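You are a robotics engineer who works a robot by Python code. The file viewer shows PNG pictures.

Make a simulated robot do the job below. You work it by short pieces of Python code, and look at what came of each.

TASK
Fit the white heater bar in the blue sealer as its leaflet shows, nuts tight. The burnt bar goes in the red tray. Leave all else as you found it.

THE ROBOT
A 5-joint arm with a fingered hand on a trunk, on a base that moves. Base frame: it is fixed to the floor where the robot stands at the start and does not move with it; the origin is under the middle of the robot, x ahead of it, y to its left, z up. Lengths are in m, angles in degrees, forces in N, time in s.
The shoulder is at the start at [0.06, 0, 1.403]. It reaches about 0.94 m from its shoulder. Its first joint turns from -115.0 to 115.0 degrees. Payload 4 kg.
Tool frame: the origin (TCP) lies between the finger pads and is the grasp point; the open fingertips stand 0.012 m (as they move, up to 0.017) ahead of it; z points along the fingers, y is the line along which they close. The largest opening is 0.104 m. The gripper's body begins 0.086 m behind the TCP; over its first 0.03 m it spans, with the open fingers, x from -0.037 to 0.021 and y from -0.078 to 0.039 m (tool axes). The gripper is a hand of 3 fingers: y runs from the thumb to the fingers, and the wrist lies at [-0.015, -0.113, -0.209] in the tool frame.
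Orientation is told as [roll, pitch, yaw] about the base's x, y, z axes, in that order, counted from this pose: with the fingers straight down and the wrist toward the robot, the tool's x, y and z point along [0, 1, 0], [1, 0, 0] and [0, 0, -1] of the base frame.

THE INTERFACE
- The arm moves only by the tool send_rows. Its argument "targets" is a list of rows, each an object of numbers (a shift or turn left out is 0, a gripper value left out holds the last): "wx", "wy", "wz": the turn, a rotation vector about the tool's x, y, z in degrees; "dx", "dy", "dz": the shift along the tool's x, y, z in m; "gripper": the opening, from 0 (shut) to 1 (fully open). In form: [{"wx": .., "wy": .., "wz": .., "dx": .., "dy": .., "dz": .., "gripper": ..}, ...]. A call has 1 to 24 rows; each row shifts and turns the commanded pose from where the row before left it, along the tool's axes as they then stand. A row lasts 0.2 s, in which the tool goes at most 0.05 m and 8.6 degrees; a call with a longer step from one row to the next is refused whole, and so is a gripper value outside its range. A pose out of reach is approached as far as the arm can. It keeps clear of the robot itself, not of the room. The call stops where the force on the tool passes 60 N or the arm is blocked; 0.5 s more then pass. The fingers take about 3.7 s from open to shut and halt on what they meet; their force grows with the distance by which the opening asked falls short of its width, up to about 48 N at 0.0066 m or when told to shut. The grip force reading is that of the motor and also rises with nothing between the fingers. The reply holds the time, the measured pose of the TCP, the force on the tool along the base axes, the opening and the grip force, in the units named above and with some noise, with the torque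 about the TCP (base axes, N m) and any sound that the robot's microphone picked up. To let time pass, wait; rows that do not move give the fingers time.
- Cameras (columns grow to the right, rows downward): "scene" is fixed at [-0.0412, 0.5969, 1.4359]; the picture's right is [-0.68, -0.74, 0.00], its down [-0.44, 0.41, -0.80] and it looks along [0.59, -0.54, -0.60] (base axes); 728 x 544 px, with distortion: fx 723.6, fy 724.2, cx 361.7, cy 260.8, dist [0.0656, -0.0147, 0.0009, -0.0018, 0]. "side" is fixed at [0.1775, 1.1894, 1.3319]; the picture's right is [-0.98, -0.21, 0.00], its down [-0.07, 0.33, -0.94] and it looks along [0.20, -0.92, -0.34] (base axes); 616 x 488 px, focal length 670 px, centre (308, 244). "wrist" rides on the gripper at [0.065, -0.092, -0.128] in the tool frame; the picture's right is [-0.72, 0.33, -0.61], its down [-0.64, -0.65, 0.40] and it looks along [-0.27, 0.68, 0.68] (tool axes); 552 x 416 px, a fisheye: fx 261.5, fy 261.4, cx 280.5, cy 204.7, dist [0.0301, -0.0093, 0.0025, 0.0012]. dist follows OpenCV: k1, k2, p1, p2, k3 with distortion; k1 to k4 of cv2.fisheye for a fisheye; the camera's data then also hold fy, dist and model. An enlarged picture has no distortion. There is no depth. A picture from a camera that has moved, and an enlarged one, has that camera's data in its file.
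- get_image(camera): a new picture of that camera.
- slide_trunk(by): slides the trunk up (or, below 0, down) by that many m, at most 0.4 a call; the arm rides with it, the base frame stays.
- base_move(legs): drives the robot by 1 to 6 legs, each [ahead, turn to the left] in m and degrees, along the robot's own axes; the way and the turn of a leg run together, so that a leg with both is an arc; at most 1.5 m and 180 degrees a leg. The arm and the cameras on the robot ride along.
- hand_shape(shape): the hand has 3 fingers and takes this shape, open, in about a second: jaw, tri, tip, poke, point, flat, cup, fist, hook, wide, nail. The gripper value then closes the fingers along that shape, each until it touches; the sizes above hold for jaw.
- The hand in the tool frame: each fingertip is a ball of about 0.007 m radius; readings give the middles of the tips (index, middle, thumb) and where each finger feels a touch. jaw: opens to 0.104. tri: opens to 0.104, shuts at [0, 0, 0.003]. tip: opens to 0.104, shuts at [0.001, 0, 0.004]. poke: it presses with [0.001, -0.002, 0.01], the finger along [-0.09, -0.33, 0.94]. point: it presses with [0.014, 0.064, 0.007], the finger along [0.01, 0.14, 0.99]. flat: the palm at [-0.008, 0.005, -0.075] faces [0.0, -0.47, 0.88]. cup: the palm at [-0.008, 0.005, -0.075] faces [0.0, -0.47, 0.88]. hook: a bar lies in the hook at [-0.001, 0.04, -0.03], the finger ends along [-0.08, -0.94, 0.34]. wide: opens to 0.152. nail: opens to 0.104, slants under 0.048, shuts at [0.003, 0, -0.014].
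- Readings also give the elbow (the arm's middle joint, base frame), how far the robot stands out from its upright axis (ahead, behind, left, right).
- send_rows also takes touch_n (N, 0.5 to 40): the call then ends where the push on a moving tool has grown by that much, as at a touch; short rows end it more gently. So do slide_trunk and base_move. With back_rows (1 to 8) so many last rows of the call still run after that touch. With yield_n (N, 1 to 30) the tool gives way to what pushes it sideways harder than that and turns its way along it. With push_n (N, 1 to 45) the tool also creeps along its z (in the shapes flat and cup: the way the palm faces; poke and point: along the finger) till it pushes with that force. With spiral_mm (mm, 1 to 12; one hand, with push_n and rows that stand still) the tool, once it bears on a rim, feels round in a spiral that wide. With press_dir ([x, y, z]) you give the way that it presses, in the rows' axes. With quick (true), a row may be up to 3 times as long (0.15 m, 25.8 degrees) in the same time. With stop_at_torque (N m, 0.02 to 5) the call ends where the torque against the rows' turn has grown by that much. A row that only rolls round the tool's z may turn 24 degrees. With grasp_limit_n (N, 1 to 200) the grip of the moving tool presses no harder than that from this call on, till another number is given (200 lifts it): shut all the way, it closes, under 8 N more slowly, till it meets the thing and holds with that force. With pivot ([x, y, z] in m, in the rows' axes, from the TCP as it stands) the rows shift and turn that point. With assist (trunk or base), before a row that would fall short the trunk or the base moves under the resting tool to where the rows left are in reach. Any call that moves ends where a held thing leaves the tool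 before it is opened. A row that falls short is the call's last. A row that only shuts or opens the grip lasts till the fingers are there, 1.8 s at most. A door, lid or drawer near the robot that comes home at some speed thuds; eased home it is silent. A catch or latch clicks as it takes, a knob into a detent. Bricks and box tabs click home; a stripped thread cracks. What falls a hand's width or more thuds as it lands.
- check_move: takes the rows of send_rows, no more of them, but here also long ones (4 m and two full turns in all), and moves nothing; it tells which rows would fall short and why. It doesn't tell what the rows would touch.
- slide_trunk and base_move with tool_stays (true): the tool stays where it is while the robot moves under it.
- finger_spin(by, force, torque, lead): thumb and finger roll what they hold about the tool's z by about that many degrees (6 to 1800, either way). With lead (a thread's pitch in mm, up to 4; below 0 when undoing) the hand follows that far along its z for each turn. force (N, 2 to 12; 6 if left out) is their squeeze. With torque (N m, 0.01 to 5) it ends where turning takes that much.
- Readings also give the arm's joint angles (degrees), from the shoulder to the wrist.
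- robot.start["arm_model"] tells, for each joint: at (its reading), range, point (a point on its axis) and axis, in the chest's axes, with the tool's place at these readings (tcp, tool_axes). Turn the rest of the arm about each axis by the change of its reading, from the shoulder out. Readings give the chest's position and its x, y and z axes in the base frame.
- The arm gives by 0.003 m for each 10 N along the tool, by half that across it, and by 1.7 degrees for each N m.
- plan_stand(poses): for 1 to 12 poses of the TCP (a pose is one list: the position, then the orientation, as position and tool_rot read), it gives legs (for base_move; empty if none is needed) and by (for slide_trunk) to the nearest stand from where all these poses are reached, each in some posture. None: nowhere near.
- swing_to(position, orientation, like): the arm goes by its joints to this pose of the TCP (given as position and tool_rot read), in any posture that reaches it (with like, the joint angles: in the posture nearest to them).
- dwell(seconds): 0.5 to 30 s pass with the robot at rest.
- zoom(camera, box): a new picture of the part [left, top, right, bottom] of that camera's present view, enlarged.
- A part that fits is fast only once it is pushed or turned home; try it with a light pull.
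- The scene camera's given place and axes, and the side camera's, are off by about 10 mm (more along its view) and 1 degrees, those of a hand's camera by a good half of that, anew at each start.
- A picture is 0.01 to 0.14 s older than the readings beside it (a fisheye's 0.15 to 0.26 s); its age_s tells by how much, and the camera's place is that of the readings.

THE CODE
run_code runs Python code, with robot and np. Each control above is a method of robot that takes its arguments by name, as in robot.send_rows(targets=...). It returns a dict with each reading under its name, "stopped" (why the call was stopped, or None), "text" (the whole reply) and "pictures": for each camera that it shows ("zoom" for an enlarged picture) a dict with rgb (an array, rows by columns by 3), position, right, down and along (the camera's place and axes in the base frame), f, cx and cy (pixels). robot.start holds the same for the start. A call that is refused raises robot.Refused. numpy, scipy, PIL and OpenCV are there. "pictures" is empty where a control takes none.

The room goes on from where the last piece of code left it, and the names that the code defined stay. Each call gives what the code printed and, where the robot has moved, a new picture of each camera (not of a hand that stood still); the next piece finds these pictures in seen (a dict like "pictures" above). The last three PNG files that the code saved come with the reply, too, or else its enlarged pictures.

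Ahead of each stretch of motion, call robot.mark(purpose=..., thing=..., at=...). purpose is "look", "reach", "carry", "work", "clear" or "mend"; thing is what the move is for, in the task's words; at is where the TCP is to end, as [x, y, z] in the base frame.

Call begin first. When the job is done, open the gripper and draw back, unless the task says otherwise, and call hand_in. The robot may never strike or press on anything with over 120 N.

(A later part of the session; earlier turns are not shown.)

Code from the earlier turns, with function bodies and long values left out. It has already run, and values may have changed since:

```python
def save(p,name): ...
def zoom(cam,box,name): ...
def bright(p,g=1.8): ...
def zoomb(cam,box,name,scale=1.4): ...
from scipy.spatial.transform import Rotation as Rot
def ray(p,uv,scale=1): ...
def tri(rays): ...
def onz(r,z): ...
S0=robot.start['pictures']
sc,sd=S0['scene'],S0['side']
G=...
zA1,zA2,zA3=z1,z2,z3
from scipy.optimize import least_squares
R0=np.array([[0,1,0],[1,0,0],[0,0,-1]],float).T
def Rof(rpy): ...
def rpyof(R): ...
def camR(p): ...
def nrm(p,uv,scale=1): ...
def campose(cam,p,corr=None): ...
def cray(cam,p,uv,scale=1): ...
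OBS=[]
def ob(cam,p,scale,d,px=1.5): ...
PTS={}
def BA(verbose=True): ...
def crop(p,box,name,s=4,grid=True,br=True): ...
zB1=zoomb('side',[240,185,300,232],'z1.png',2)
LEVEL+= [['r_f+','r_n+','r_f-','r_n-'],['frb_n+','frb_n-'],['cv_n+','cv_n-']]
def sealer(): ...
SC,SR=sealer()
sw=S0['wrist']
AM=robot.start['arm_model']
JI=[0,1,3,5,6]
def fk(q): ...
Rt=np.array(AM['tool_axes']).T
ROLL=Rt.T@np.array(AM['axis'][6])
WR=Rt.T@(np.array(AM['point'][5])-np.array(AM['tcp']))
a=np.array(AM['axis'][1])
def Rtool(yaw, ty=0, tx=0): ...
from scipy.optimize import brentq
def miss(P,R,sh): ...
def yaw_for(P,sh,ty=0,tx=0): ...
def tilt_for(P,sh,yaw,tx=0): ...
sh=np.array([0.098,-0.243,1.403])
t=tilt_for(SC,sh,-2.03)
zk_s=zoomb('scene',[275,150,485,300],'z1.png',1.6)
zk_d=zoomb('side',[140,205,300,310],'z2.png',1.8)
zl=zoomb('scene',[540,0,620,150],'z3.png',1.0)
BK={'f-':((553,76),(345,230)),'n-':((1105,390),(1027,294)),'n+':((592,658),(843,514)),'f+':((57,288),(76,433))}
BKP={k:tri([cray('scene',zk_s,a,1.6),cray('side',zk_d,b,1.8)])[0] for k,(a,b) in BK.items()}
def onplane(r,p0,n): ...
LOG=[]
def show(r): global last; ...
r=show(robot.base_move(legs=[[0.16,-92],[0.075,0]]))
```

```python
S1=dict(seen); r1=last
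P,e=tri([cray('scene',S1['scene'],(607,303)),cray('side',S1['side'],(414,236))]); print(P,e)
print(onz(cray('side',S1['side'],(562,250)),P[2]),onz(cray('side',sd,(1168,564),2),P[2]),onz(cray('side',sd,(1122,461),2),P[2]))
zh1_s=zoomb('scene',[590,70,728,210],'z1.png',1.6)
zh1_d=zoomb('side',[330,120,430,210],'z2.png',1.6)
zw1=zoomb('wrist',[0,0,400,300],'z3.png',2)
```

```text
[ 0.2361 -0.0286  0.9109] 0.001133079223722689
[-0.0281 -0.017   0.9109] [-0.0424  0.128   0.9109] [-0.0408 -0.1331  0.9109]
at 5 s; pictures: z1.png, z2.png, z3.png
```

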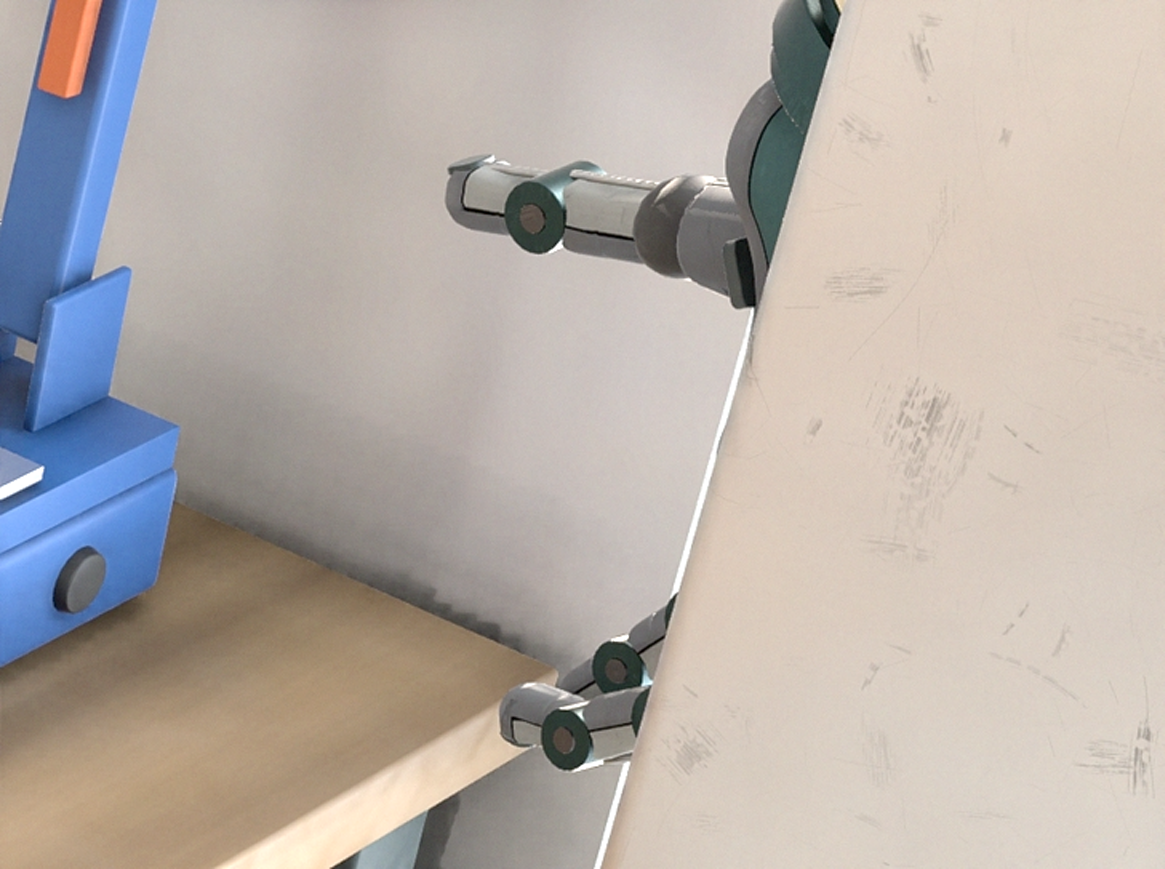

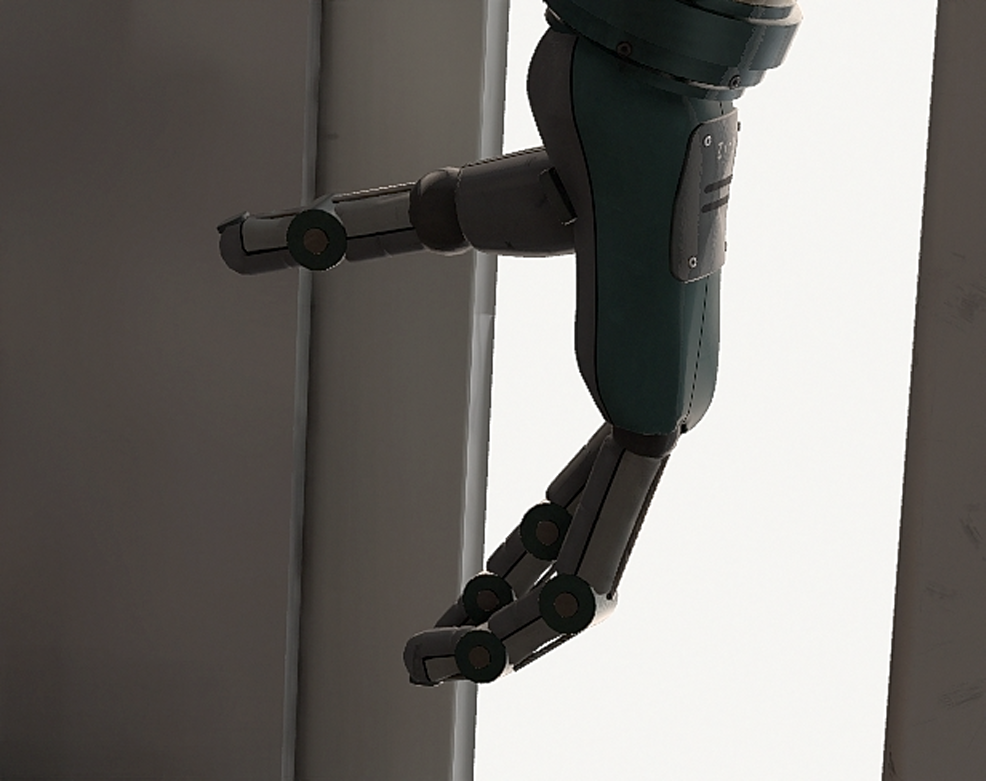

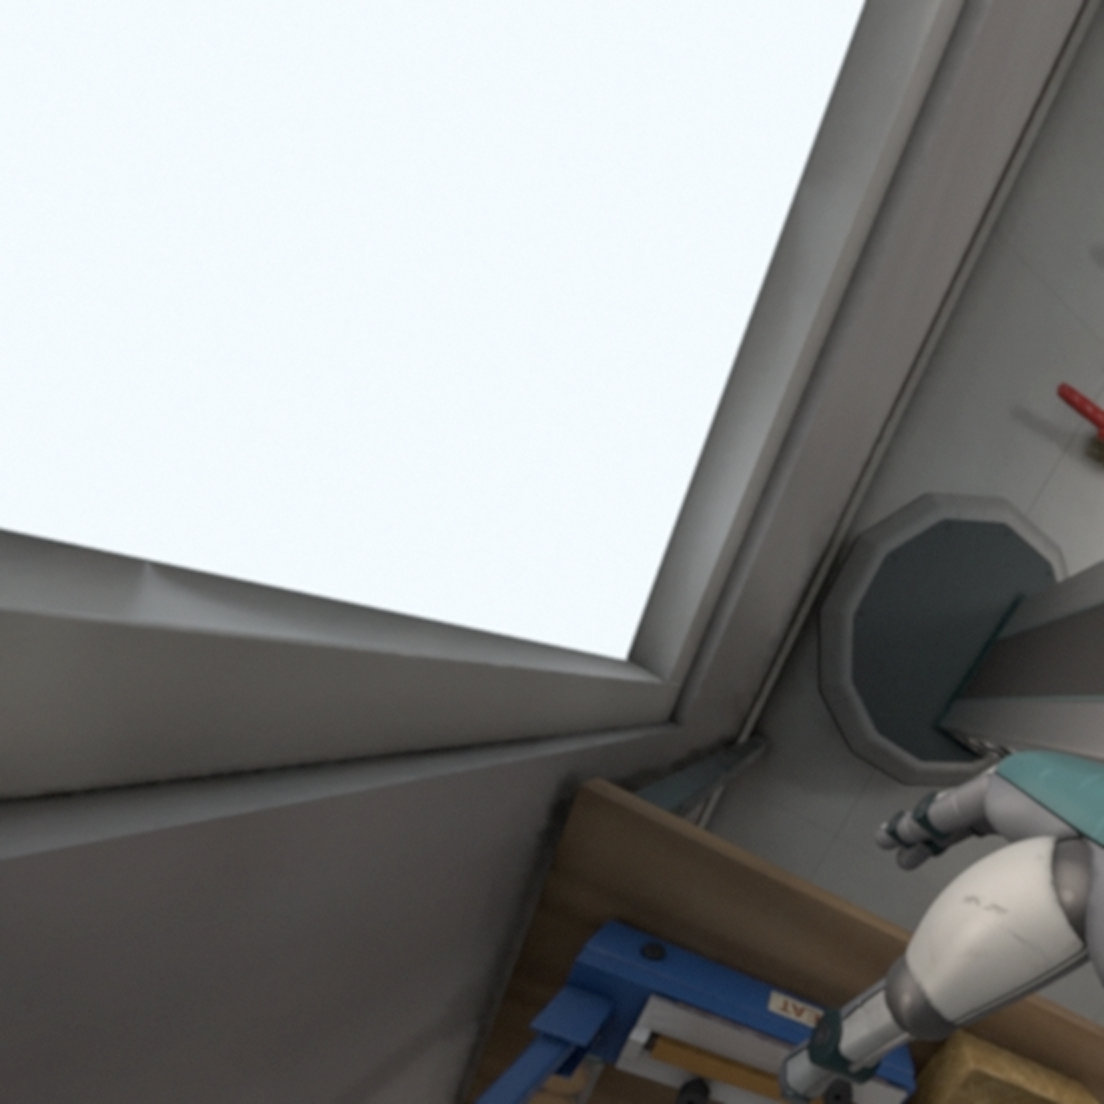

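```python
def chest(r=None):
    r=r or last; return np.array(r['chest position']),np.array(r['chest axes']).T
def SH(r=None):
    c,R=chest(r); return c+R@[0.06,0,0]
def q7(q): return np.array([q[0],q[1],0,q[2],0,q[3],q[4]],float)
def fkw(q5,r=None):
    c,Rc=chest(r); p,R,el=fk(q7(q5)); return c+Rc@p,Rc@R,c+Rc@el
def ik(P,R,q0=(-90,100,80,0,0)):
    def f(q):
        p,Rq,_=fkw(q); return np.r_[(p-P)*1000,np.degrees(Rot.from_matrix(Rq@R.T).as_rotvec())]
    s=least_squares(f,q0); return s.x,np.abs(s.fun).max()
Pn=PTS['nutN']+[0,0,0.045]; Rn=Rtool(yaw_for(Pn,SH()))
qe,e=ik(Pn,Rn); print(qe,e)
for P in ([0.695,-0.28,0.81],[0.483,-0.22,0.815],[0.62,-0.03,0.865]):
    print(P,ik(np.array(P),Rtool(yaw_for(P,SH()))))
qs=np.array(last['joint angles'])[JI]; print(fkw(qs)[0],last['position'])
# vectorised model
AX=[np.array(AM['axis'][j])/np.linalg.norm(AM['axis'][j]) for j in JI]; PO=[np.array(AM['point'][j]) for j in JI]; AT=np.array(AM['at'])[JI]
def fkv(Q):
    n=len(Q); R=np.tile(np.array(AM['tool_axes']).T,(n,1,1)); p=np.tile(AM['tcp'],(n,1)); el=np.tile(PO[2],(n,1))
    for j in range(4,-1,-1):
        M=Rot.from_rotvec(np.radians(Q[:,j]-AT[j])[:,None]*AX[j]).as_matrix()
        R=M@R; p=PO[j]+np.einsum('nij,nj->ni',M,p-PO[j])
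        if j<2: el=PO[j]+np.einsum('nij,nj->ni',M,el-PO[j])
    return p,R,el
HS=np.array([list(WR)+[.045],list(WR+ROLL*.05)+[.045],list(WR+ROLL*.09)+[.045],[-.01,-.02,-.1,.035],[0,.02,-.07,.03],[.065,-.092,-.128,.03],[0,.06,0,.02],[0,.06,-.04,.025],[0,-.06,0,.012]])
def sdbox(X,lo,hi):
    d=np.maximum(np.array(lo)-X,X-np.array(hi)); return np.linalg.norm(np.maximum(d,0),axis=-1)+np.minimum(d.max(-1),0)
Rtab=Rot.from_euler('z',-3.2,degrees=True).as_matrix(); Otab=np.array([0.4369,-0.506,0])
def clear(Q):
    p,R,el=fkv(Q); c,Rc=chest()
    H=p[:,None]+np.einsum('nij,kj->nki',R,HS[:,:3])
    X=np.concatenate([H,np.stack([el,(el*2+H[:,0])/3,(el+2*H[:,0])/3],1)],1); rad=np.r_[HS[:,3],.055,.048,.045]
    T=(c+X@Rc.T-Otab)@Rtab
    return np.stack([T[...,1],sdbox(T,[0,0,.74],[.6,2,.80]),sdbox(T,[.09,0.05,.74],[.2,.36,.86]),sdbox(T,[.02,0,0],[.07,.06,.8]),sdbox(T,[.12,.04,.8],[.16,.10,1.17]),sdbox(X,[-.17,-.135,-1.4],[-.04,.135,.2])],-1)-rad[None,:,None]
N=25
def cost(x):
    Q=np.vstack([qs,x.reshape(-1,5),qe]); p,R,el=fkv(Q)
    w=p+R@WR-[0.06,0,0]; a=R@ROLL
    sing=np.sqrt((w[:,:2]**2).sum(1)/0.07**2+(a[:,:2]**2).sum(1)/0.3**2)
    lo=np.array([-108,-10,8,-110,-160]);hi=np.array([108,151,144,110,160])
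    return np.r_[(np.diff(Q,axis=0)/8).ravel(),(np.diff(p,axis=0)/0.04).ravel(),(np.diff(Q,2,axis=0)/2.5).ravel(),np.maximum(0.042-clear(Q[1:-1]),0).ravel()*600,np.maximum(1-sing,0)*10,np.maximum(Q-hi,0).ravel()*3,np.maximum(lo-Q,0).ravel()*3]
t=np.linspace(0,1,N); mid=np.array([0,147,55,20,2])
Q0=np.array([np.interp(t,[0,.3,.7,1],[qs[j],mid[j] if j else 70,mid[j] if j else -70,qe[j]]) for j in range(5)]).T
s=least_squares(cost,Q0[1:-1].ravel(),max_nfev=150); Q=np.vstack([qs,s.x.reshape(-1,5),qe])
cl=clear(Q).min(1)
for q,c in zip(Q,cl): print(q.round(0),fkw(q)[0].round(3),c.round(3))
```

```text
[-93.074   68.6419 113.4326 -39.0729   0.0365] 0.008633934572344869
[0.695, -0.28, 0.81] (array([-88.1111,  94.2158,  65.7073, -16.9189,   0.0372]), np.float64(0.00814257273254176))
[0.483, -0.22, 0.815] (array([-93.9009,  88.1005, 107.7717, -52.8709,   0.0458]), np.float64(0.0030502165050117153))
[0.62, -0.03, 0.865] (array([-113.4208,   81.9472,   85.4393,  -24.3948,    0.0303]), np.float64(0.00971959496409759))
[ 0.3711 -0.3132  0.9604] [0.3708, -0.3137, 0.964]
[ 98. 143. 143. -86.   5.] [ 0.371 -0.313  0.96 ] [0.104 0.134 0.184 0.197 0.172 0.03 ]
[ 95. 139. 134. -75.   6.] [ 0.354 -0.295  0.89 ] [0.118 0.114 0.159 0.198 0.195 0.046]
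[ 91. 136. 125. -64.   7.] [ 0.324 -0.276  0.824] [0.131 0.104 0.169 0.193 0.229 0.05 ]
[ 87. 134. 116. -53.   9.] [ 0.287 -0.258  0.765] [0.142 0.117 0.206 0.216 0.27  0.048]
[ 81. 132. 107. -43.  10.] [ 0.247 -0.244  0.714] [0.15  0.156 0.246 0.254 0.314 0.042]
[ 74. 133.  98. -34.  11.] [ 0.212 -0.233  0.672] [0.133 0.193 0.283 0.289 0.359 0.042]
[ 65. 135.  89. -26.  13.] [ 0.191 -0.222  0.637] [0.103 0.221 0.309 0.307 0.392 0.044]
[ 54. 137.  80. -20.  14.] [ 0.169 -0.215  0.605] [0.077 0.252 0.338 0.314 0.401 0.05 ]
[ 43. 140.  71. -16.  14.] [ 0.148 -0.215  0.576] [0.057 0.271 0.361 0.315 0.407 0.044]
[ 31. 143.  64. -14.  15.] [ 0.131 -0.219  0.552] [0.046 0.269 0.359 0.312 0.408 0.042]
[ 18. 146.  58. -13.  16.] [ 0.12  -0.226  0.535] [0.042 0.264 0.353 0.307 0.405 0.042]
[  4. 147.  54. -12.  16.] [ 0.115 -0.232  0.525] [0.042 0.256 0.344 0.302 0.4   0.042]
[ -9. 147.  54. -13.  16.] [ 0.114 -0.236  0.523] [0.042 0.247 0.335 0.301 0.396 0.042]
[-22. 145.  57. -15.  15.] [ 0.115 -0.236  0.529] [0.042 0.24  0.329 0.305 0.365 0.042]
[-34. 141.  62. -16.  15.] [ 0.118 -0.239  0.544] [0.042 0.233 0.322 0.299 0.324 0.046]
[-45. 135.  70. -18.  14.] [ 0.13  -0.249  0.567] [0.042 0.22  0.309 0.277 0.279 0.059]
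[-53. 128.  79. -20.  13.] [ 0.15  -0.259  0.6  ] [0.046 0.203 0.288 0.258 0.231 0.059]
[-61. 120.  88. -21.  11.] [ 0.175 -0.266  0.639] [0.058 0.184 0.266 0.242 0.188 0.056]
[-67. 111.  97. -23.  10.] [ 0.203 -0.269  0.684] [0.075 0.166 0.256 0.217 0.163 0.053]
[-73. 102. 106. -25.   9.] [ 0.231 -0.268  0.73 ] [0.098 0.13  0.22  0.195 0.163 0.052]
[-78.  94. 114. -28.   7.] [ 0.261 -0.264  0.776] [0.123 0.096 0.186 0.18  0.175 0.053]
[-83.  86. 120. -30.   5.] [ 0.294 -0.258  0.817] [0.148 0.063 0.151 0.171 0.19  0.058]
[-87.  79. 123. -32.   4.] [ 0.34 -0.25  0.85] [0.172 0.042 0.105 0.174 0.188 0.073]
[-90.  73. 122. -35.   2.] [ 0.42  -0.241  0.879] [0.192 0.042 0.041 0.191 0.156 0.116]
[-93.  69. 113. -39.   0.] [ 0.558 -0.226  0.925] [0.21  0.105 0.045 0.244 0.138 0.156]
at 5 s; pictures: none, as the robot has not moved
```

```python
robot.mark(purpose='reach',thing='near nut of the blue sealer',at=[0.384,-0.284,0.964])
r=show(robot.base_move(legs=[[0,6]]))
print(SH())
Pn=PTS['nutN']+[0,0,0.045]; Rn=Rtool(yaw_for(Pn,SH())); qe,e=ik(Pn,Rn); qs=np.array(last['joint angles'])[JI]
print(qe, ik(np.array([0.62,-0.029,0.865]),Rtool(yaw_for([0.62,-0.029,0.865],SH(),2.8),2.8)))
from scipy.interpolate import CubicSpline
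def resample(Q,n=None,dmax=0.047,amax=8.2):
    cs=CubicSpline(np.linspace(0,1,len(Q)),Q); u=np.linspace(0,1,600); p,R,_=fkv(cs(u))
    d=np.maximum(np.linalg.norm(np.diff(p,axis=0),axis=1)/dmax,np.degrees(Rot.from_matrix(R[1:]@R[:-1].transpose(0,2,1)).magnitude())/amax)
    S=np.r_[0,np.cumsum(d)]; n=n or int(np.ceil(S[-1]))
    return cs(np.interp(np.linspace(0,S[-1],n+1),S,u))
Q0=resample(Q,36); Q0[:,0]+=np.linspace(0,qe[0]-Q0[-1,0],37)
s=least_squares(cost,Q0[1:-1].ravel(),max_nfev=120); Q=np.vstack([qs,s.x.reshape(-1,5),qe])
QQ=resample(Q); cl=clear(QQ).min(1)
for q,c in zip(QQ,cl): print(q.round(0),fkw(q)[0].round(3),c.round(3))
def pose(r=None):
    r=r or last; return np.array(r['position']),Rof(r['tool_rot'])
def rows_from(P0,Ra,poses,g=None):
    rows=[]
    for i,(P,R) in enumerate(poses):
        d=Ra.T@(P-P0); w=np.degrees(Rot.from_matrix(Ra.T@R).as_rotvec())
        row=dict(dx=d[0],dy=d[1],dz=d[2],wx=w[0],wy=w[1],wz=w[2]); row={k:float(v) for k,v in row.items()}
        if g is not None: row['gripper']=float(g)
        rows.append(row); P0,Ra=P,R
    return rows
PS=[fkw(q)[:2] for q in QQ[1:]]
print(robot.check_move(targets=rows_from(*pose(),PS[1::2]+PS[-1:]))['text'])
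```

```text
time_s: 6.5 | position: [0.3832, -0.2836, 0.9629] | tool_rot: [-2.9, 57.2, 167.7] | contact_force: [-0.8, -0.1, 0.9] | torque: [-0.02, 0.0, 0.0] | opening: 0.1035 | grasp_force: 0.1 | shape: jaw | fingertips: [[0.0061, 0.0582, 0.0034], [-0.0109, 0.0593, 0.0044], [0.0005, -0.0592, 0.0015]] | joint angles: [98.0, 143.0, 0.0, 142.9, 0.0, -85.6, 4.6] | robot x, y, heading: [0.0931, -0.1769, -87.8] | chest position: [0.0934, -0.1773, 1.4018]
[ 0.096  -0.2372  1.4018]
[-87.0137  68.6181 114.3722 -39.9826  -0.0088] (array([-107.9593,   81.6776,   86.4417,  -25.2002,   -4.6536]), np.float64(0.002596229685641628))
[ 98. 143. 143. -86.   5.] [ 0.383 -0.283  0.961] [0.128 0.127 0.175 0.211 0.18  0.03 ]
[ 96. 140. 138. -79.   6.] [ 0.371 -0.272  0.917] [0.136 0.111 0.161 0.209 0.196 0.041]
[ 94. 138. 132. -72.   7.] [ 0.354 -0.262  0.875] [0.143 0.113 0.153 0.217 0.214 0.047]
[ 91. 136. 127. -65.   8.] [ 0.333 -0.252  0.834] [0.149 0.105 0.162 0.214 0.236 0.05 ]
[ 89. 134. 121. -58.   9.] [ 0.31  -0.244  0.795] [0.154 0.103 0.184 0.221 0.26  0.052]
[ 86. 133. 115. -51.  10.] [ 0.283 -0.236  0.757] [0.156 0.121 0.211 0.239 0.286 0.047]
[ 82. 132. 108. -44.  11.] [ 0.255 -0.229  0.721] [0.14  0.149 0.239 0.262 0.316 0.043]
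[ 77. 132. 101. -36.  12.] [ 0.225 -0.223  0.685] [0.12  0.179 0.269 0.284 0.35  0.042]
[ 68. 134.  91. -28.  13.] [ 0.202 -0.214  0.647] [0.093 0.208 0.297 0.297 0.38  0.043]
[ 59. 137.  83. -22.  15.] [ 0.182 -0.208  0.615] [0.071 0.237 0.324 0.304 0.389 0.047]
[ 50. 139.  75. -18.  16.] [ 0.165 -0.207  0.589] [0.056 0.259 0.349 0.307 0.395 0.048]
[ 41. 142.  68. -15.  16.] [ 0.15  -0.208  0.567] [0.047 0.26  0.35  0.307 0.398 0.044]
[ 32. 144.  63. -13.  17.] [ 0.139 -0.213  0.551] [0.043 0.259 0.348 0.305 0.399 0.042]
[ 24. 146.  59. -12.  17.] [ 0.131 -0.218  0.538] [0.042 0.256 0.345 0.302 0.399 0.042]
[ 16. 147.  56. -12.  18.] [ 0.125 -0.222  0.53 ] [0.042 0.253 0.341 0.299 0.396 0.042]
[  8. 147.  54. -12.  18.] [ 0.122 -0.227  0.526] [0.042 0.248 0.336 0.297 0.394 0.042]
[ -1. 147.  54. -12.  18.] [ 0.121 -0.23   0.525] [0.042 0.243 0.331 0.296 0.391 0.042]
[ -9. 146.  55. -13.  17.] [ 0.12  -0.232  0.526] [0.042 0.238 0.326 0.297 0.382 0.042]
[-16. 145.  57. -14.  17.] [ 0.121 -0.234  0.531] [0.042 0.234 0.322 0.299 0.359 0.043]
[-24. 143.  60. -16.  17.] [ 0.123 -0.237  0.538] [0.042 0.228 0.317 0.301 0.333 0.046]
[-32. 139.  65. -17.  16.] [ 0.129 -0.242  0.55 ] [0.042 0.221 0.31  0.287 0.304 0.053]
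[-39. 135.  70. -19.  16.] [ 0.142 -0.252  0.569] [0.042 0.208 0.298 0.269 0.269 0.065]
[-46. 128.  78. -20.  15.] [ 0.162 -0.264  0.597] [0.045 0.191 0.281 0.253 0.228 0.079]
[-53. 120.  86. -22.  14.] [ 0.189 -0.273  0.633] [0.053 0.171 0.261 0.23  0.188 0.08 ]
[-59. 113.  95. -24.  12.] [ 0.215 -0.277  0.671] [0.065 0.155 0.243 0.202 0.163 0.082]
[-63. 105. 102. -26.  11.] [ 0.241 -0.279  0.709] [0.08  0.127 0.215 0.179 0.156 0.085]
[-67.  98. 109. -27.  10.] [ 0.267 -0.278  0.748] [0.097 0.093 0.183 0.162 0.165 0.089]
[-71.  91. 115. -29.   9.] [ 0.293 -0.275  0.787] [0.115 0.065 0.155 0.15  0.168 0.092]
[-74.  84. 120. -31.   8.] [ 0.319 -0.27   0.825] [0.134 0.044 0.127 0.146 0.185 0.096]
[-77.  77. 125. -33.   6.] [ 0.347 -0.263  0.862] [0.153 0.041 0.099 0.159 0.17  0.101]
[-80.  71. 128. -35.   5.] [ 0.381 -0.255  0.893] [0.171 0.052 0.077 0.176 0.157 0.11 ]
[-83.  67. 128. -36.   3.] [ 0.421 -0.247  0.914] [0.186 0.078 0.053 0.197 0.148 0.127]
[-84.  66. 125. -38.   2.] [ 0.467 -0.241  0.924] [0.195 0.093 0.036 0.214 0.144 0.152]
[-86.  67. 120. -39.   1.] [ 0.513 -0.235  0.928] [0.202 0.103 0.043 0.233 0.143 0.172]
[-87.  69. 114. -40.  -0.] [ 0.558 -0.226  0.925] [0.21  0.105 0.045 0.244 0.138 0.172]
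would fall short: row 1, 2, 3, 4, 5, 6, 7, 8, 9, 10, 11, 12, 13, 14, 15, 16, 17, 18 (row 1: the arm would meet the robot's body; short by 0.042 m and 1.0 degrees; another posture of the arm reaches the last pose; with assist the robot looks for a place from which the rows are in reach)
fingertips at the last pose, as now bent (base frame): [[0.616, -0.221, 0.922], [0.617, -0.238, 0.921], [0.499, -0.226, 0.923]]
at 7 s; pictures: scene, wrist, side
```

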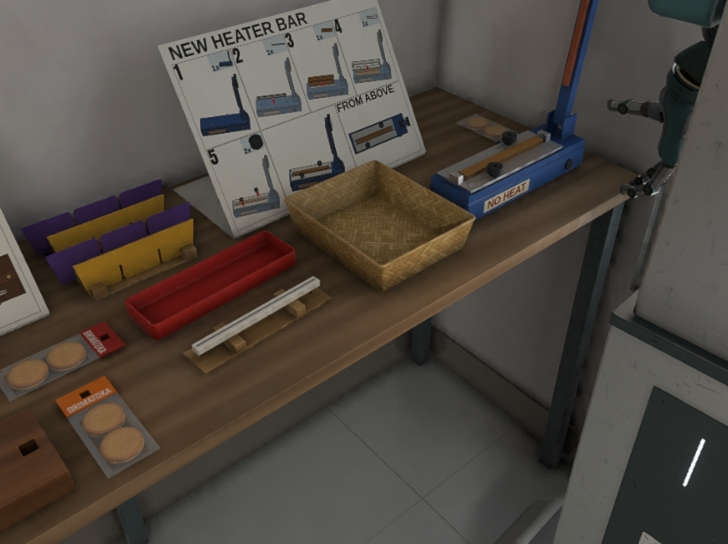

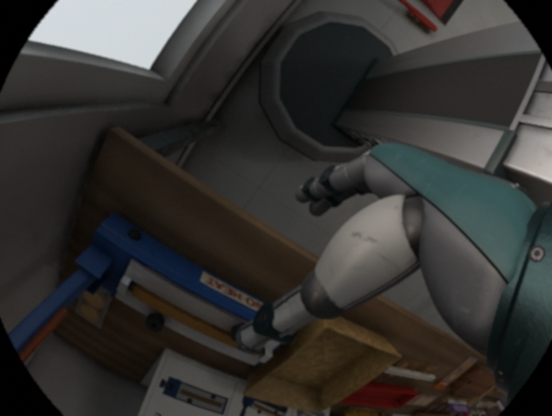

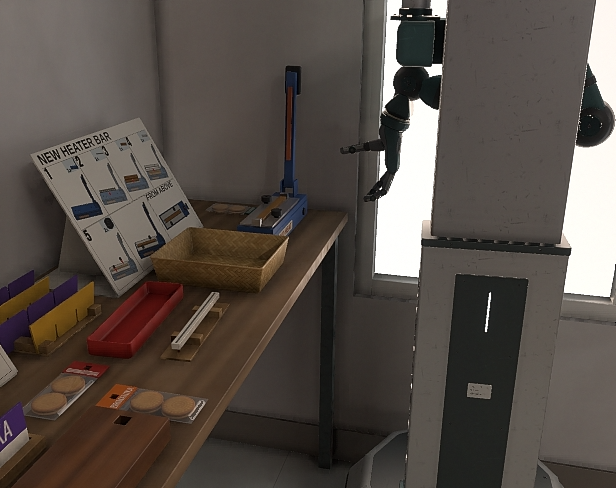

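```python
import re,time
S2=dict(seen); r2=last
def chk(Qp,verbose=False):
    PS=[fkw(q)[:2] for q in Qp]
    t=robot.check_move(targets=rows_from(*PS[0],PS[1:]))['text']
    if verbose: print(t.split('\n')[0])
    m=re.search(r'would fall short: row (\d+)',t)
    return (int(m.group(1)) if m else None),t
t0=time.time()
for name,dq in {'q1+':[10,0,0,0,0],'q1-':[-24,0,0,0,0],'q2-':[0,-48,0,0,0],'q3-':[0,0,-48,0,0],'q4+':[0,0,0,48,0],'q2-q4+':[0,-48,0,48,0],'q2-q4':[0,-72,0,72,0]}.items():
    Qp=qs+np.linspace(0,1,13)[:,None]*dq
    print(name,chk(Qp)[1].split('\n')[0][:230])
print(time.time()-t0)
```

```text
q1+ would fall short: row 5, 6, 7, 8, 9, 10, 11, 12 (row 5: the arm would meet the robot's body; short by 0.004 m and 1.0 degrees; the last pose is in reach with the trunk moved by 0.05 m; with assist the robot looks for a place from 
q1- would fall short: row 10, 11, 12 (row 10: the arm would meet the robot's body; short by 0.004 m and 1.0 degrees; the last pose is in reach with the trunk moved by 0.05 m; with assist the robot looks for a place from which the rows
q2- would fall short: row 1, 2, 3, 4, 5, 6, 7, 8, 9, 10, 11, 12 (row 1: the arm would meet the robot's body; short by 0.003 m and 0.0 degrees; another posture of the arm reaches the last pose; with assist the robot looks for a place f
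q3- every row is in reach
q4+ every row is in reach
q2-q4+ would fall short: row 2, 3, 4, 5, 6, 7, 8, 9, 10, 11, 12 (row 2: the arm would meet the robot's body; short by 0.02 m and 0.0 degrees; another posture of the arm reaches the last pose; with assist the robot looks for a place from 
q2-q4 would fall short: row 1, 2, 3, 4, 5, 6, 7, 8, 9, 10, 11, 12 (row 1: the arm would meet the robot's body; short by 0.011 m and 0.0 degrees; another posture of the arm reaches the last pose; with assist the robot looks for a place f
1.9107656478881836
at 7 s; pictures: scene, wrist, side
```

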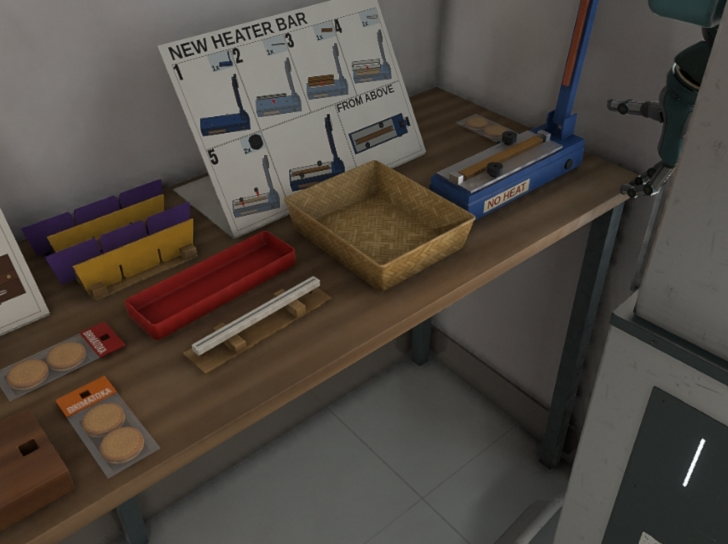

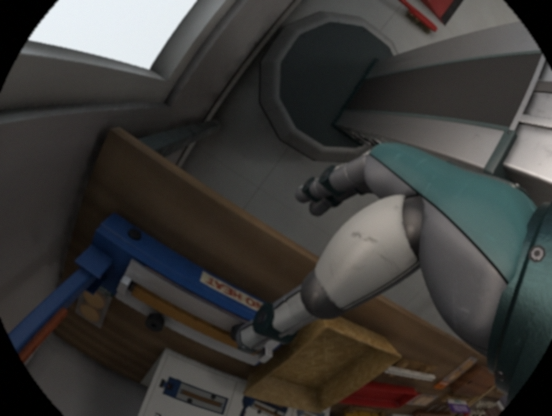

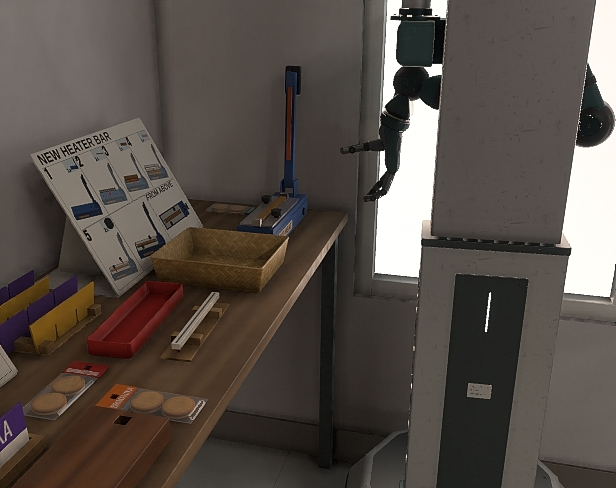

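```python
def poly(W,n=24):
    W=np.array(W,float); d=np.abs(np.diff(W,axis=0)).max(1); k=np.maximum(1,np.floor(d/d.sum()*(n-len(d))).astype(int)+1)
    out=[W[0]]
    for a,b,m in zip(W[:-1],W[1:],k): out+=list(a+np.linspace(0,1,m+1)[1:,None]*(b-a))
    return np.array(out)
def probe(W):
    Qp=poly([qs]+W); i,t=chk(Qp)
    print(W,'OK' if i is None else (Qp[i].round(0), re.search(r'\(row.*?degrees',t).group(0)))
probe([[88,143,143,-86,5],[88,100,143,-86,5]])
probe([[88,143,143,-86,5],[88,100,143,-40,5]])
probe([[88,143,135,-80,5],[82,132,108,-44,11],[59,137,83,-22,15],[32,144,63,-13,17],[0,147,54,-12,18],[-32,139,65,-17,16],[-59,113,95,-24,12],[-80,71,128,-35,5],[-87,69,114,-40,0]])
probe([[88,143,120,-60,5],[80,143,80,-30,5],[59,146,60,-20,5],[0,147,54,-12,5],[-32,139,65,-17,5],[-59,113,95,-24,5],[-80,71,128,-35,5],[-87,69,114,-40,0]])
probe([[88,143,120,-60,5],[80,143,60,-30,5],[59,146,40,-20,5],[0,147,40,-12,5],[-32,139,55,-17,5],[-59,113,95,-24,5],[-80,71,128,-35,5],[-87,69,114,-40,0]])
```

```text
[[88, 143, 143, -86, 5], [88, 100, 143, -86, 5]] (array([ 88., 138., 143., -86.,   5.]), "(row 7: the arm would meet the robot's body; short by 0.013 m and 1.0 degrees")
[[88, 143, 143, -86, 5], [88, 100, 143, -40, 5]] (array([ 88., 138., 143., -81.,   5.]), "(row 6: the arm would meet the robot's body; short by 0.005 m and 0.0 degrees")
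[[88, 143, 135, -80, 5], [82, 132, 108, -44, 11], [59, 137, 83, -22, 15], [32, 144, 63, -13, 17], [0, 147, 54, -12, 18], [-32, 139, 65, -17, 16], [-59, 113, 95, -24, 12], [-80, 71, 128, -35, 5], [-87, 69, 114, -40, 0]] (array([ 86., 139., 126., -68.,   7.]), "(row 2: the arm would meet the robot's body; short by 0.003 m and 0.0 degrees")
[[88, 143, 120, -60, 5], [80, 143, 80, -30, 5], [59, 146, 60, -20, 5], [0, 147, 54, -12, 5], [-32, 139, 65, -17, 5], [-59, 113, 95, -24, 5], [-80, 71, 128, -35, 5], [-87, 69, 114, -40, 0]] (array([ 70., 144.,  70., -25.,   5.]), "(row 6: the arm would meet the robot's body; short by 0.056 m and 10.0 degrees")
[[88, 143, 120, -60, 5], [80, 143, 60, -30, 5], [59, 146, 40, -20, 5], [0, 147, 40, -12, 5], [-32, 139, 55, -17, 5], [-59, 113, 95, -24, 5], [-80, 71, 128, -35, 5], [-87, 69, 114, -40, 0]] (array([ 80., 143.,  60., -30.,   5.]), "(row 6: the arm would meet the robot's body; short by 0.104 m and 6.0 degrees")
at 7 s; pictures: scene, wrist, side
```

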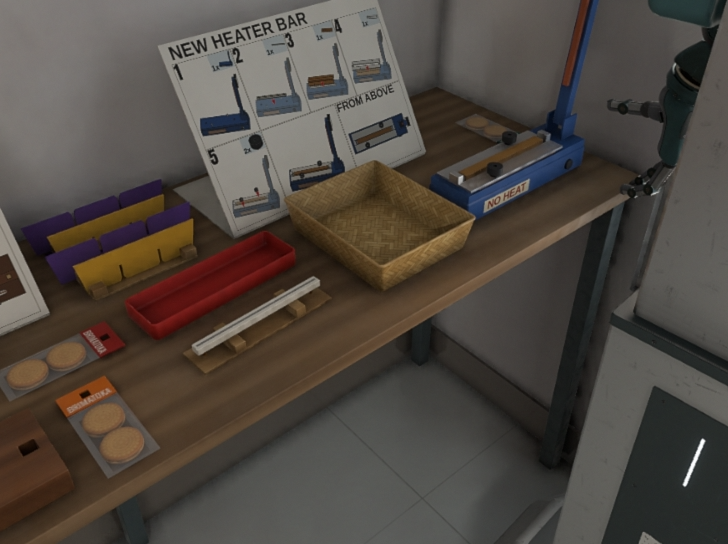

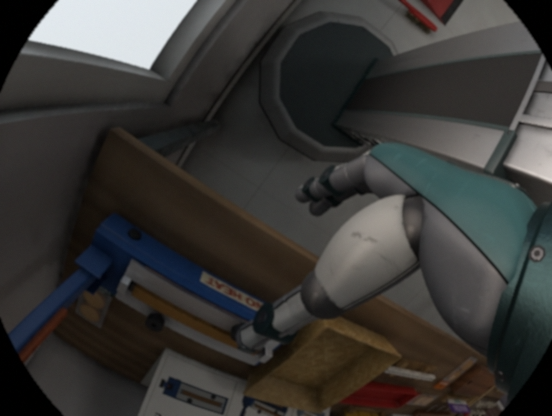

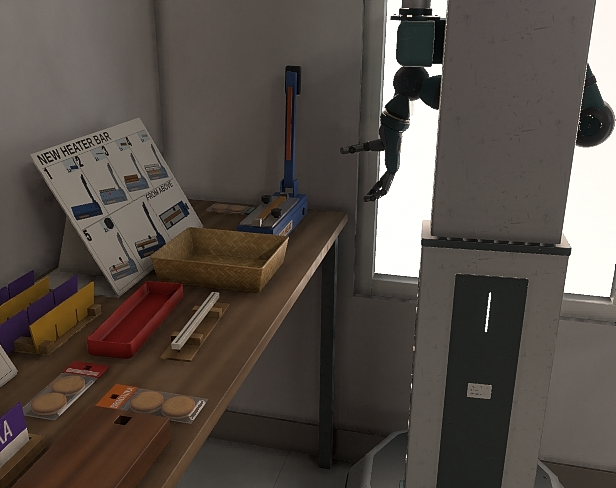

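```python
def cost2(x):
    Q=np.vstack([x.reshape(-1,5),qe]); p,R,el=fkv(Q)
    Q1=qs+np.linspace(0,1,13)[:,None]*(Q[0]-qs); p1=fkv(Q1)[0]
    w=p+R@WR
    ko=np.stack([np.hypot(v[:,0],v[:,1]) for v in (w,p,el)])
    lo=np.array([-108,-10,14,-110,-160]);hi=np.array([108,151,144,110,160])
    return np.r_[(np.diff(Q,axis=0)/8).ravel(),(np.diff(p,axis=0)/0.04).ravel(),(np.diff(Q1,axis=0)/8).ravel(),(np.diff(p1,axis=0)/0.04).ravel(),(np.diff(Q,2,axis=0)/2.5).ravel(),
        np.maximum(0.042-clear(Q[:-1]),0).ravel()*600,np.maximum(0.03-clear(Q1[1:]),0).ravel()*600,np.maximum(0.192-ko,0).ravel()*800,np.maximum(Q-hi,0).ravel()*3,np.maximum(lo-Q,0).ravel()*3]
t=np.linspace(0,1,31); W=np.array([[80,135,45,0,5],[40,143,35,0,5],[0,146,30,0,5],[-40,140,40,-10,5],[-78,75,125,-33,5],qe])
Q0=np.array([np.interp(t,[0,.17,.33,.5,.85,1],W[:,j]) for j in range(5)]).T
s=least_squares(cost2,Q0[:-1].ravel(),max_nfev=150); Q=np.vstack([s.x.reshape(-1,5),qe])
QQ=resample(Q); cl=clear(QQ).min(1)
Q1=qs+np.linspace(0,1,9)[:,None]*(Q[0]-qs)
for q,c in zip(Q1,clear(Q1).min(1)): print(q.round(0),fkw(q)[0].round(3),c.round(3))
print()
for q,c in zip(QQ,cl): print(q.round(0),fkw(q)[0].round(3),c.round(3))
```

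```text
[ 98. 143. 143. -86.   5.] [ 0.383 -0.283  0.961] [0.128 0.127 0.175 0.211 0.18  0.03 ]
[ 93. 142. 133. -78.   7.] [ 0.373 -0.257  0.89 ] [0.148 0.1   0.142 0.214 0.203 0.047]
[ 87. 140. 123. -70.   9.] [ 0.347 -0.235  0.821] [0.165 0.083 0.145 0.22  0.236 0.051]
[ 82. 139. 114. -62.  11.] [ 0.307 -0.22   0.755] [0.148 0.093 0.183 0.236 0.276 0.035]
[ 76. 138. 104. -54.  13.] [ 0.255 -0.215  0.695] [0.129 0.144 0.234 0.252 0.322 0.03 ]
[ 71. 137.  94. -46.  15.] [ 0.194 -0.225  0.644] [0.109 0.209 0.297 0.285 0.366 0.038]
[ 66. 135.  84. -38.  18.] [ 0.128 -0.249  0.603] [0.089 0.283 0.368 0.325 0.415 0.059]
[ 60. 134.  74. -30.  20.] [ 0.062 -0.29   0.573] [0.069 0.34  0.43  0.367 0.466 0.095]
[ 55. 133.  65. -22.  22.] [ 0.    -0.345  0.557] [0.049 0.389 0.479 0.409 0.515 0.142]

[ 55. 133.  65. -22.  22.] [ 0.    -0.345  0.557] [0.049 0.389 0.479 0.409 0.515 0.142]
[ 43. 140.  54. -18.  26.] [ 0.031 -0.359  0.529] [0.042 0.354 0.444 0.371 0.483 0.16 ]
[ 30. 144.  46. -14.  31.] [ 0.064 -0.367  0.512] [0.042 0.318 0.407 0.332 0.449 0.174]
[ 15. 147.  43. -13.  37.] [ 0.1   -0.369  0.505] [0.042 0.28  0.368 0.291 0.412 0.184]
[  3. 147.  42. -12.  41.] [ 0.129 -0.366  0.504] [0.042 0.248 0.336 0.259 0.381 0.182]
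[ -6. 147.  43. -13.  43.] [ 0.15  -0.36   0.506] [0.042 0.223 0.31  0.235 0.356 0.173]
[-15. 145.  45. -13.  43.] [ 0.169 -0.354  0.51 ] [0.042 0.202 0.289 0.217 0.335 0.164]
[-22. 143.  48. -14.  43.] [ 0.185 -0.346  0.516] [0.042 0.182 0.269 0.204 0.317 0.154]
[-29. 141.  52. -14.  42.] [ 0.199 -0.337  0.525] [0.042 0.164 0.251 0.194 0.301 0.145]
[-36. 137.  57. -15.  40.] [ 0.213 -0.328  0.539] [0.042 0.146 0.234 0.188 0.285 0.136]
[-42. 132.  63. -15.  38.] [ 0.227 -0.321  0.559] [0.042 0.127 0.216 0.182 0.252 0.13 ]
[-48. 125.  71. -15.  36.] [ 0.243 -0.316  0.589] [0.043 0.108 0.198 0.176 0.216 0.127]
[-53. 118.  81. -16.  33.] [ 0.26  -0.312  0.629] [0.046 0.091 0.181 0.161 0.182 0.126]
[-57. 110.  90. -16.  30.] [ 0.277 -0.307  0.672] [0.054 0.081 0.167 0.142 0.164 0.126]
[-61. 102.  98. -17.  27.] [ 0.291 -0.302  0.716] [0.065 0.088 0.158 0.129 0.159 0.126]
[-64.  94. 106. -19.  24.] [ 0.305 -0.297  0.759] [0.078 0.067 0.157 0.119 0.152 0.127]
[-67.  87. 113. -20.  21.] [ 0.32  -0.291  0.803] [0.095 0.047 0.137 0.114 0.163 0.128]
[-71.  79. 120. -22.  18.] [ 0.338 -0.284  0.845] [0.114 0.042 0.115 0.12  0.162 0.131]
[-74.  73. 124. -25.  15.] [ 0.366 -0.278  0.879] [0.134 0.042 0.086 0.137 0.142 0.142]
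[-76.  68. 125. -28.  12.] [ 0.406 -0.275  0.903] [0.149 0.06  0.063 0.151 0.117 0.157]
[-79.  65. 125. -31.  10.] [ 0.448 -0.27   0.923] [0.163 0.085 0.038 0.174 0.105 0.172]
[-81.  64. 123. -33.   7.] [ 0.489 -0.261  0.936] [0.177 0.105 0.045 0.2   0.111 0.18 ]
[-84.  65. 119. -37.   4.] [ 0.525 -0.245  0.935] [0.193 0.109 0.049 0.228 0.128 0.175]
[-87.  69. 114. -40.  -0.] [ 0.558 -0.226  0.925] [0.21  0.105 0.045 0.244 0.138 0.172]
at 7 s; pictures: none, as the robot has not moved
```

```python
qa=np.array([68,130,67,-22,16.]); Q1=qs+np.linspace(0,1,25)[:,None]*(qa-qs); print(clear(Q1[2:]).min((0,1)))
Pa,Ra,_=fkw(qa)
robot.mark(purpose='reach',thing='near nut of the blue sealer',at=[0.558,-0.226,0.925])
try:
    r=show(robot.swing_to(position=Pa.tolist(),orientation=rpyof(Ra).tolist(),like=q7(qa).tolist()))
except robot.Refused as e: print('refused',e)
```

```text
[0.0661 0.0819 0.1402 0.207  0.1919 0.0388]
refused it found no way there; nothing moved
at 7 s; pictures: scene, wrist, side
```

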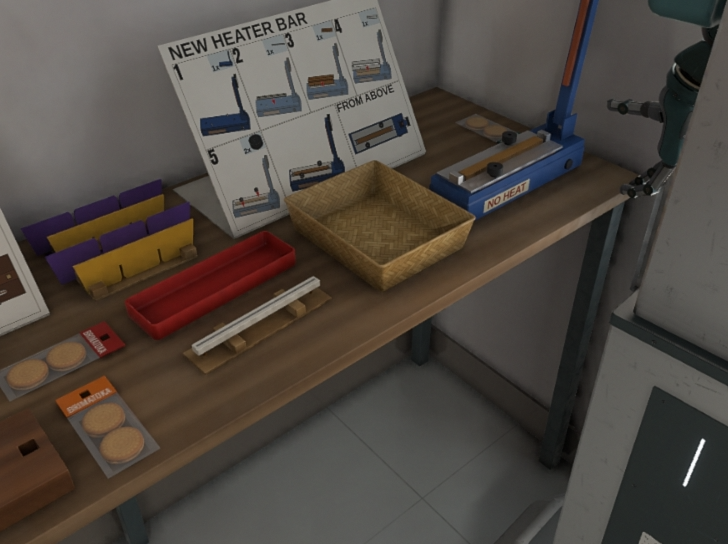

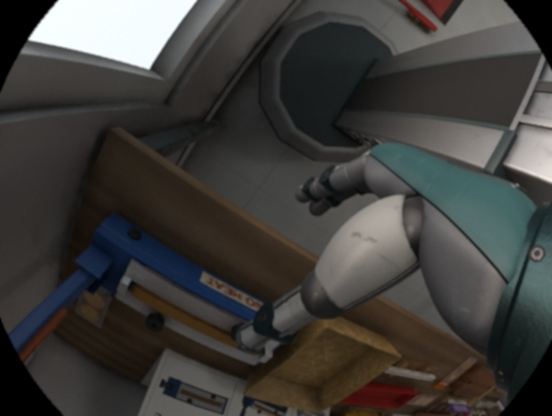

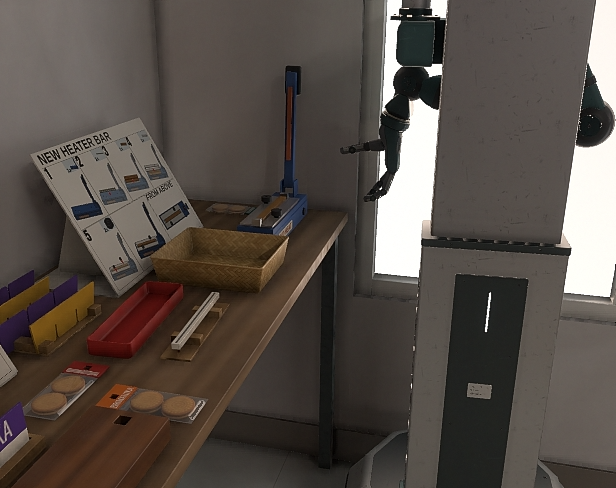

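```python
L1=np.linalg.norm(PO[2]-PO[1]);L2=np.linalg.norm(PO[3]-PO[2])
fw=(PO[2]-PO[1])*[1,1,0]; fw/=np.linalg.norm(fw)
def pit(v): return np.degrees(np.arctan2(-v[2],v@fw))%360   # angle below the forward horizontal
A1,A2,A3=pit(PO[2]-PO[1]),pit(PO[3]-PO[2]),pit(AX[4]); print(L1,L2,A1,A2,A3)
def plan2(q1,r,z,a3,q5=5):
    d=np.hypot(r,z); b=np.degrees(np.arctan2(-z,r))
    a1=b-np.degrees(np.arccos((L1**2+d*d-L2**2)/(2*L1*d))); a2=b+np.degrees(np.arccos((L2**2+d*d-L1**2)/(2*L2*d)))
    return np.array([q1,AT[1]+a1-A1,AT[2]+(a2-a1)-(A2-A1),AT[3]+(a3-a2)-(A3-A2),q5])
print(plan2(98,-0.1769,-0.232,A3))
for a3 in (110,150,75):
  for z in (-0.3,-0.4,-0.5,-0.55,-0.6):
    Qp=np.array([qs,plan2(90,-0.19,-0.235,110),plan2(90,-0.19,-0.3,110),plan2(90,-0.19,z,110),plan2(90,-0.19,z,(110+a3)/2)]+[plan2(90,r,z,a3) for r in np.linspace(-0.18,0.2,20)])
    i,t=chk(Qp)
    print(a3,z,'OK' if i is None else (i,round(-0.18+0.02*(i-5),2),Qp[i].round(0),t.split('\n')[0][18:200]))
```

```text
0.341462853030897 0.35667851070677076 59.29749904006382 189.94510445096938 110.33259324742431
[ 98.     142.9937 142.9582 -85.6219   5.    ]
110 -0.3 (1, -0.26, array([ 90., 146., 141., -87.,   5.]), "row 1, 2, 3, 4, 6, 7, 8, 9, 10, 11, 12, 13, 14, 15, 16, 17, 18, 19, 20, 21, 22, 23, 24 (row 1: the arm would meet the robot's body; short by 0.037 m and 6.0 degrees; another posture ")
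110 -0.4 (1, -0.26, array([ 90., 146., 141., -87.,   5.]), "row 1, 2, 3, 4, 5, 7, 8, 9, 10, 11, 12, 13, 14, 15, 16, 17, 18, 19, 20, 21, 22, 23, 24 (row 1: the arm would meet the robot's body; short by 0.037 m and 6.0 degrees; another posture ")
110 -0.5 (1, -0.26, array([ 90., 146., 141., -87.,   5.]), "row 1, 2, 3, 4, 5, 6, 7, 10, 11, 12, 13, 14, 15, 16, 17, 18, 19, 20, 21, 22, 23, 24 (row 1: the arm would meet the robot's body; short by 0.037 m and 6.0 degrees; another posture of ")
110 -0.55 (1, -0.26, array([ 90., 146., 141., -87.,   5.]), "row 1, 2, 3, 4, 5, 6, 7, 8, 9, 12, 13, 14, 15, 16, 17, 18, 19, 20, 21, 22, 23, 24 (row 1: the arm would meet the robot's body; short by 0.037 m and 6.0 degrees; another posture of th")
110 -0.6 (1, -0.26, array([ 90., 146., 141., -87.,   5.]), "row 1, 2, 3, 4, 5, 6, 7, 8, 9, 10, 11, 12, 13, 16, 17, 18, 19, 20, 21, 22, 23, 24 (row 1: the arm would meet the robot's body; short by 0.037 m and 6.0 degrees; the last pose is in r")
150 -0.3 (1, -0.26, array([ 90., 146., 141., -87.,   5.]), "row 1, 2, 3, 4, 6, 7, 8, 9, 10, 11, 12, 13, 14, 15, 16, 17, 18, 19, 20, 21, 22, 23, 24 (row 1: the arm would meet the robot's body; short by 0.037 m and 6.0 degrees; another posture ")
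150 -0.4 (1, -0.26, array([ 90., 146., 141., -87.,   5.]), "row 1, 2, 3, 4, 5, 7, 8, 9, 10, 11, 12, 13, 14, 15, 16, 17, 18, 19, 20, 21, 22, 23, 24 (row 1: the arm would meet the robot's body; short by 0.037 m and 6.0 degrees; another posture ")
150 -0.5 (1, -0.26, array([ 90., 146., 141., -87.,   5.]), "row 1, 2, 3, 4, 5, 6, 7, 10, 11, 12, 13, 14, 15, 16, 17, 18, 19, 20, 21, 22, 23, 24 (row 1: the arm would meet the robot's body; short by 0.037 m and 6.0 degrees; another posture of ")
150 -0.55 (1, -0.26, array([ 90., 146., 141., -87.,   5.]), "row 1, 2, 3, 4, 5, 6, 7, 8, 9, 12, 13, 14, 15, 16, 17, 18, 19, 20, 21, 22, 23, 24 (row 1: the arm would meet the robot's body; short by 0.037 m and 6.0 degrees; another posture of th")
150 -0.6 (1, -0.26, array([ 90., 146., 141., -87.,   5.]), "row 1, 2, 3, 4, 5, 6, 7, 8, 9, 10, 11, 12, 13, 16, 17, 18, 19, 20, 21, 22, 23, 24 (row 1: the arm would meet the robot's body; short by 0.037 m and 6.0 degrees; the last pose is in r")
75 -0.3 (1, -0.26, array([ 90., 146., 141., -87.,   5.]), "row 1, 2, 3, 4, 5, 6, 7, 8, 9, 10, 11, 12, 13, 14, 15, 16, 17, 18, 19, 20, 21, 22, 23, 24 (row 1: the arm would meet the robot's body; short by 0.037 m and 6.0 degrees; another postu")
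75 -0.4 (1, -0.26, array([ 90., 146., 141., -87.,   5.]), "row 1, 2, 3, 4, 5, 7, 8, 9, 10, 11, 12, 13, 14, 15, 16, 17, 18, 19, 20, 21, 22, 23, 24 (row 1: the arm would meet the robot's body; short by 0.037 m and 6.0 degrees; another posture ")
75 -0.5 (1, -0.26, array([ 90., 146., 141., -87.,   5.]), "row 1, 2, 3, 4, 5, 6, 7, 10, 11, 12, 13, 14, 15, 16, 17, 18, 19, 20, 21, 22, 23, 24 (row 1: the arm would meet the robot's body; short by 0.037 m and 6.0 degrees; another posture of ")
75 -0.55 (1, -0.26, array([ 90., 146., 141., -87.,   5.]), "row 1, 2, 3, 4, 5, 6, 7, 8, 9, 10, 12, 13, 14, 15, 16, 17, 18, 19, 20, 21, 22, 23, 24 (row 1: the arm would meet the robot's body; short by 0.037 m and 6.0 degrees; another posture o")
75 -0.6 (1, -0.26, array([ 90., 146., 141., -87.,   5.]), "row 1, 2, 3, 4, 5, 6, 7, 8, 9, 10, 11, 12, 13, 16, 17, 18, 19, 20, 21, 22, 23, 24 (row 1: the arm would meet the robot's body; short by 0.037 m and 6.0 degrees; the last pose is in r")
at 7 s; pictures: scene, wrist, side
```

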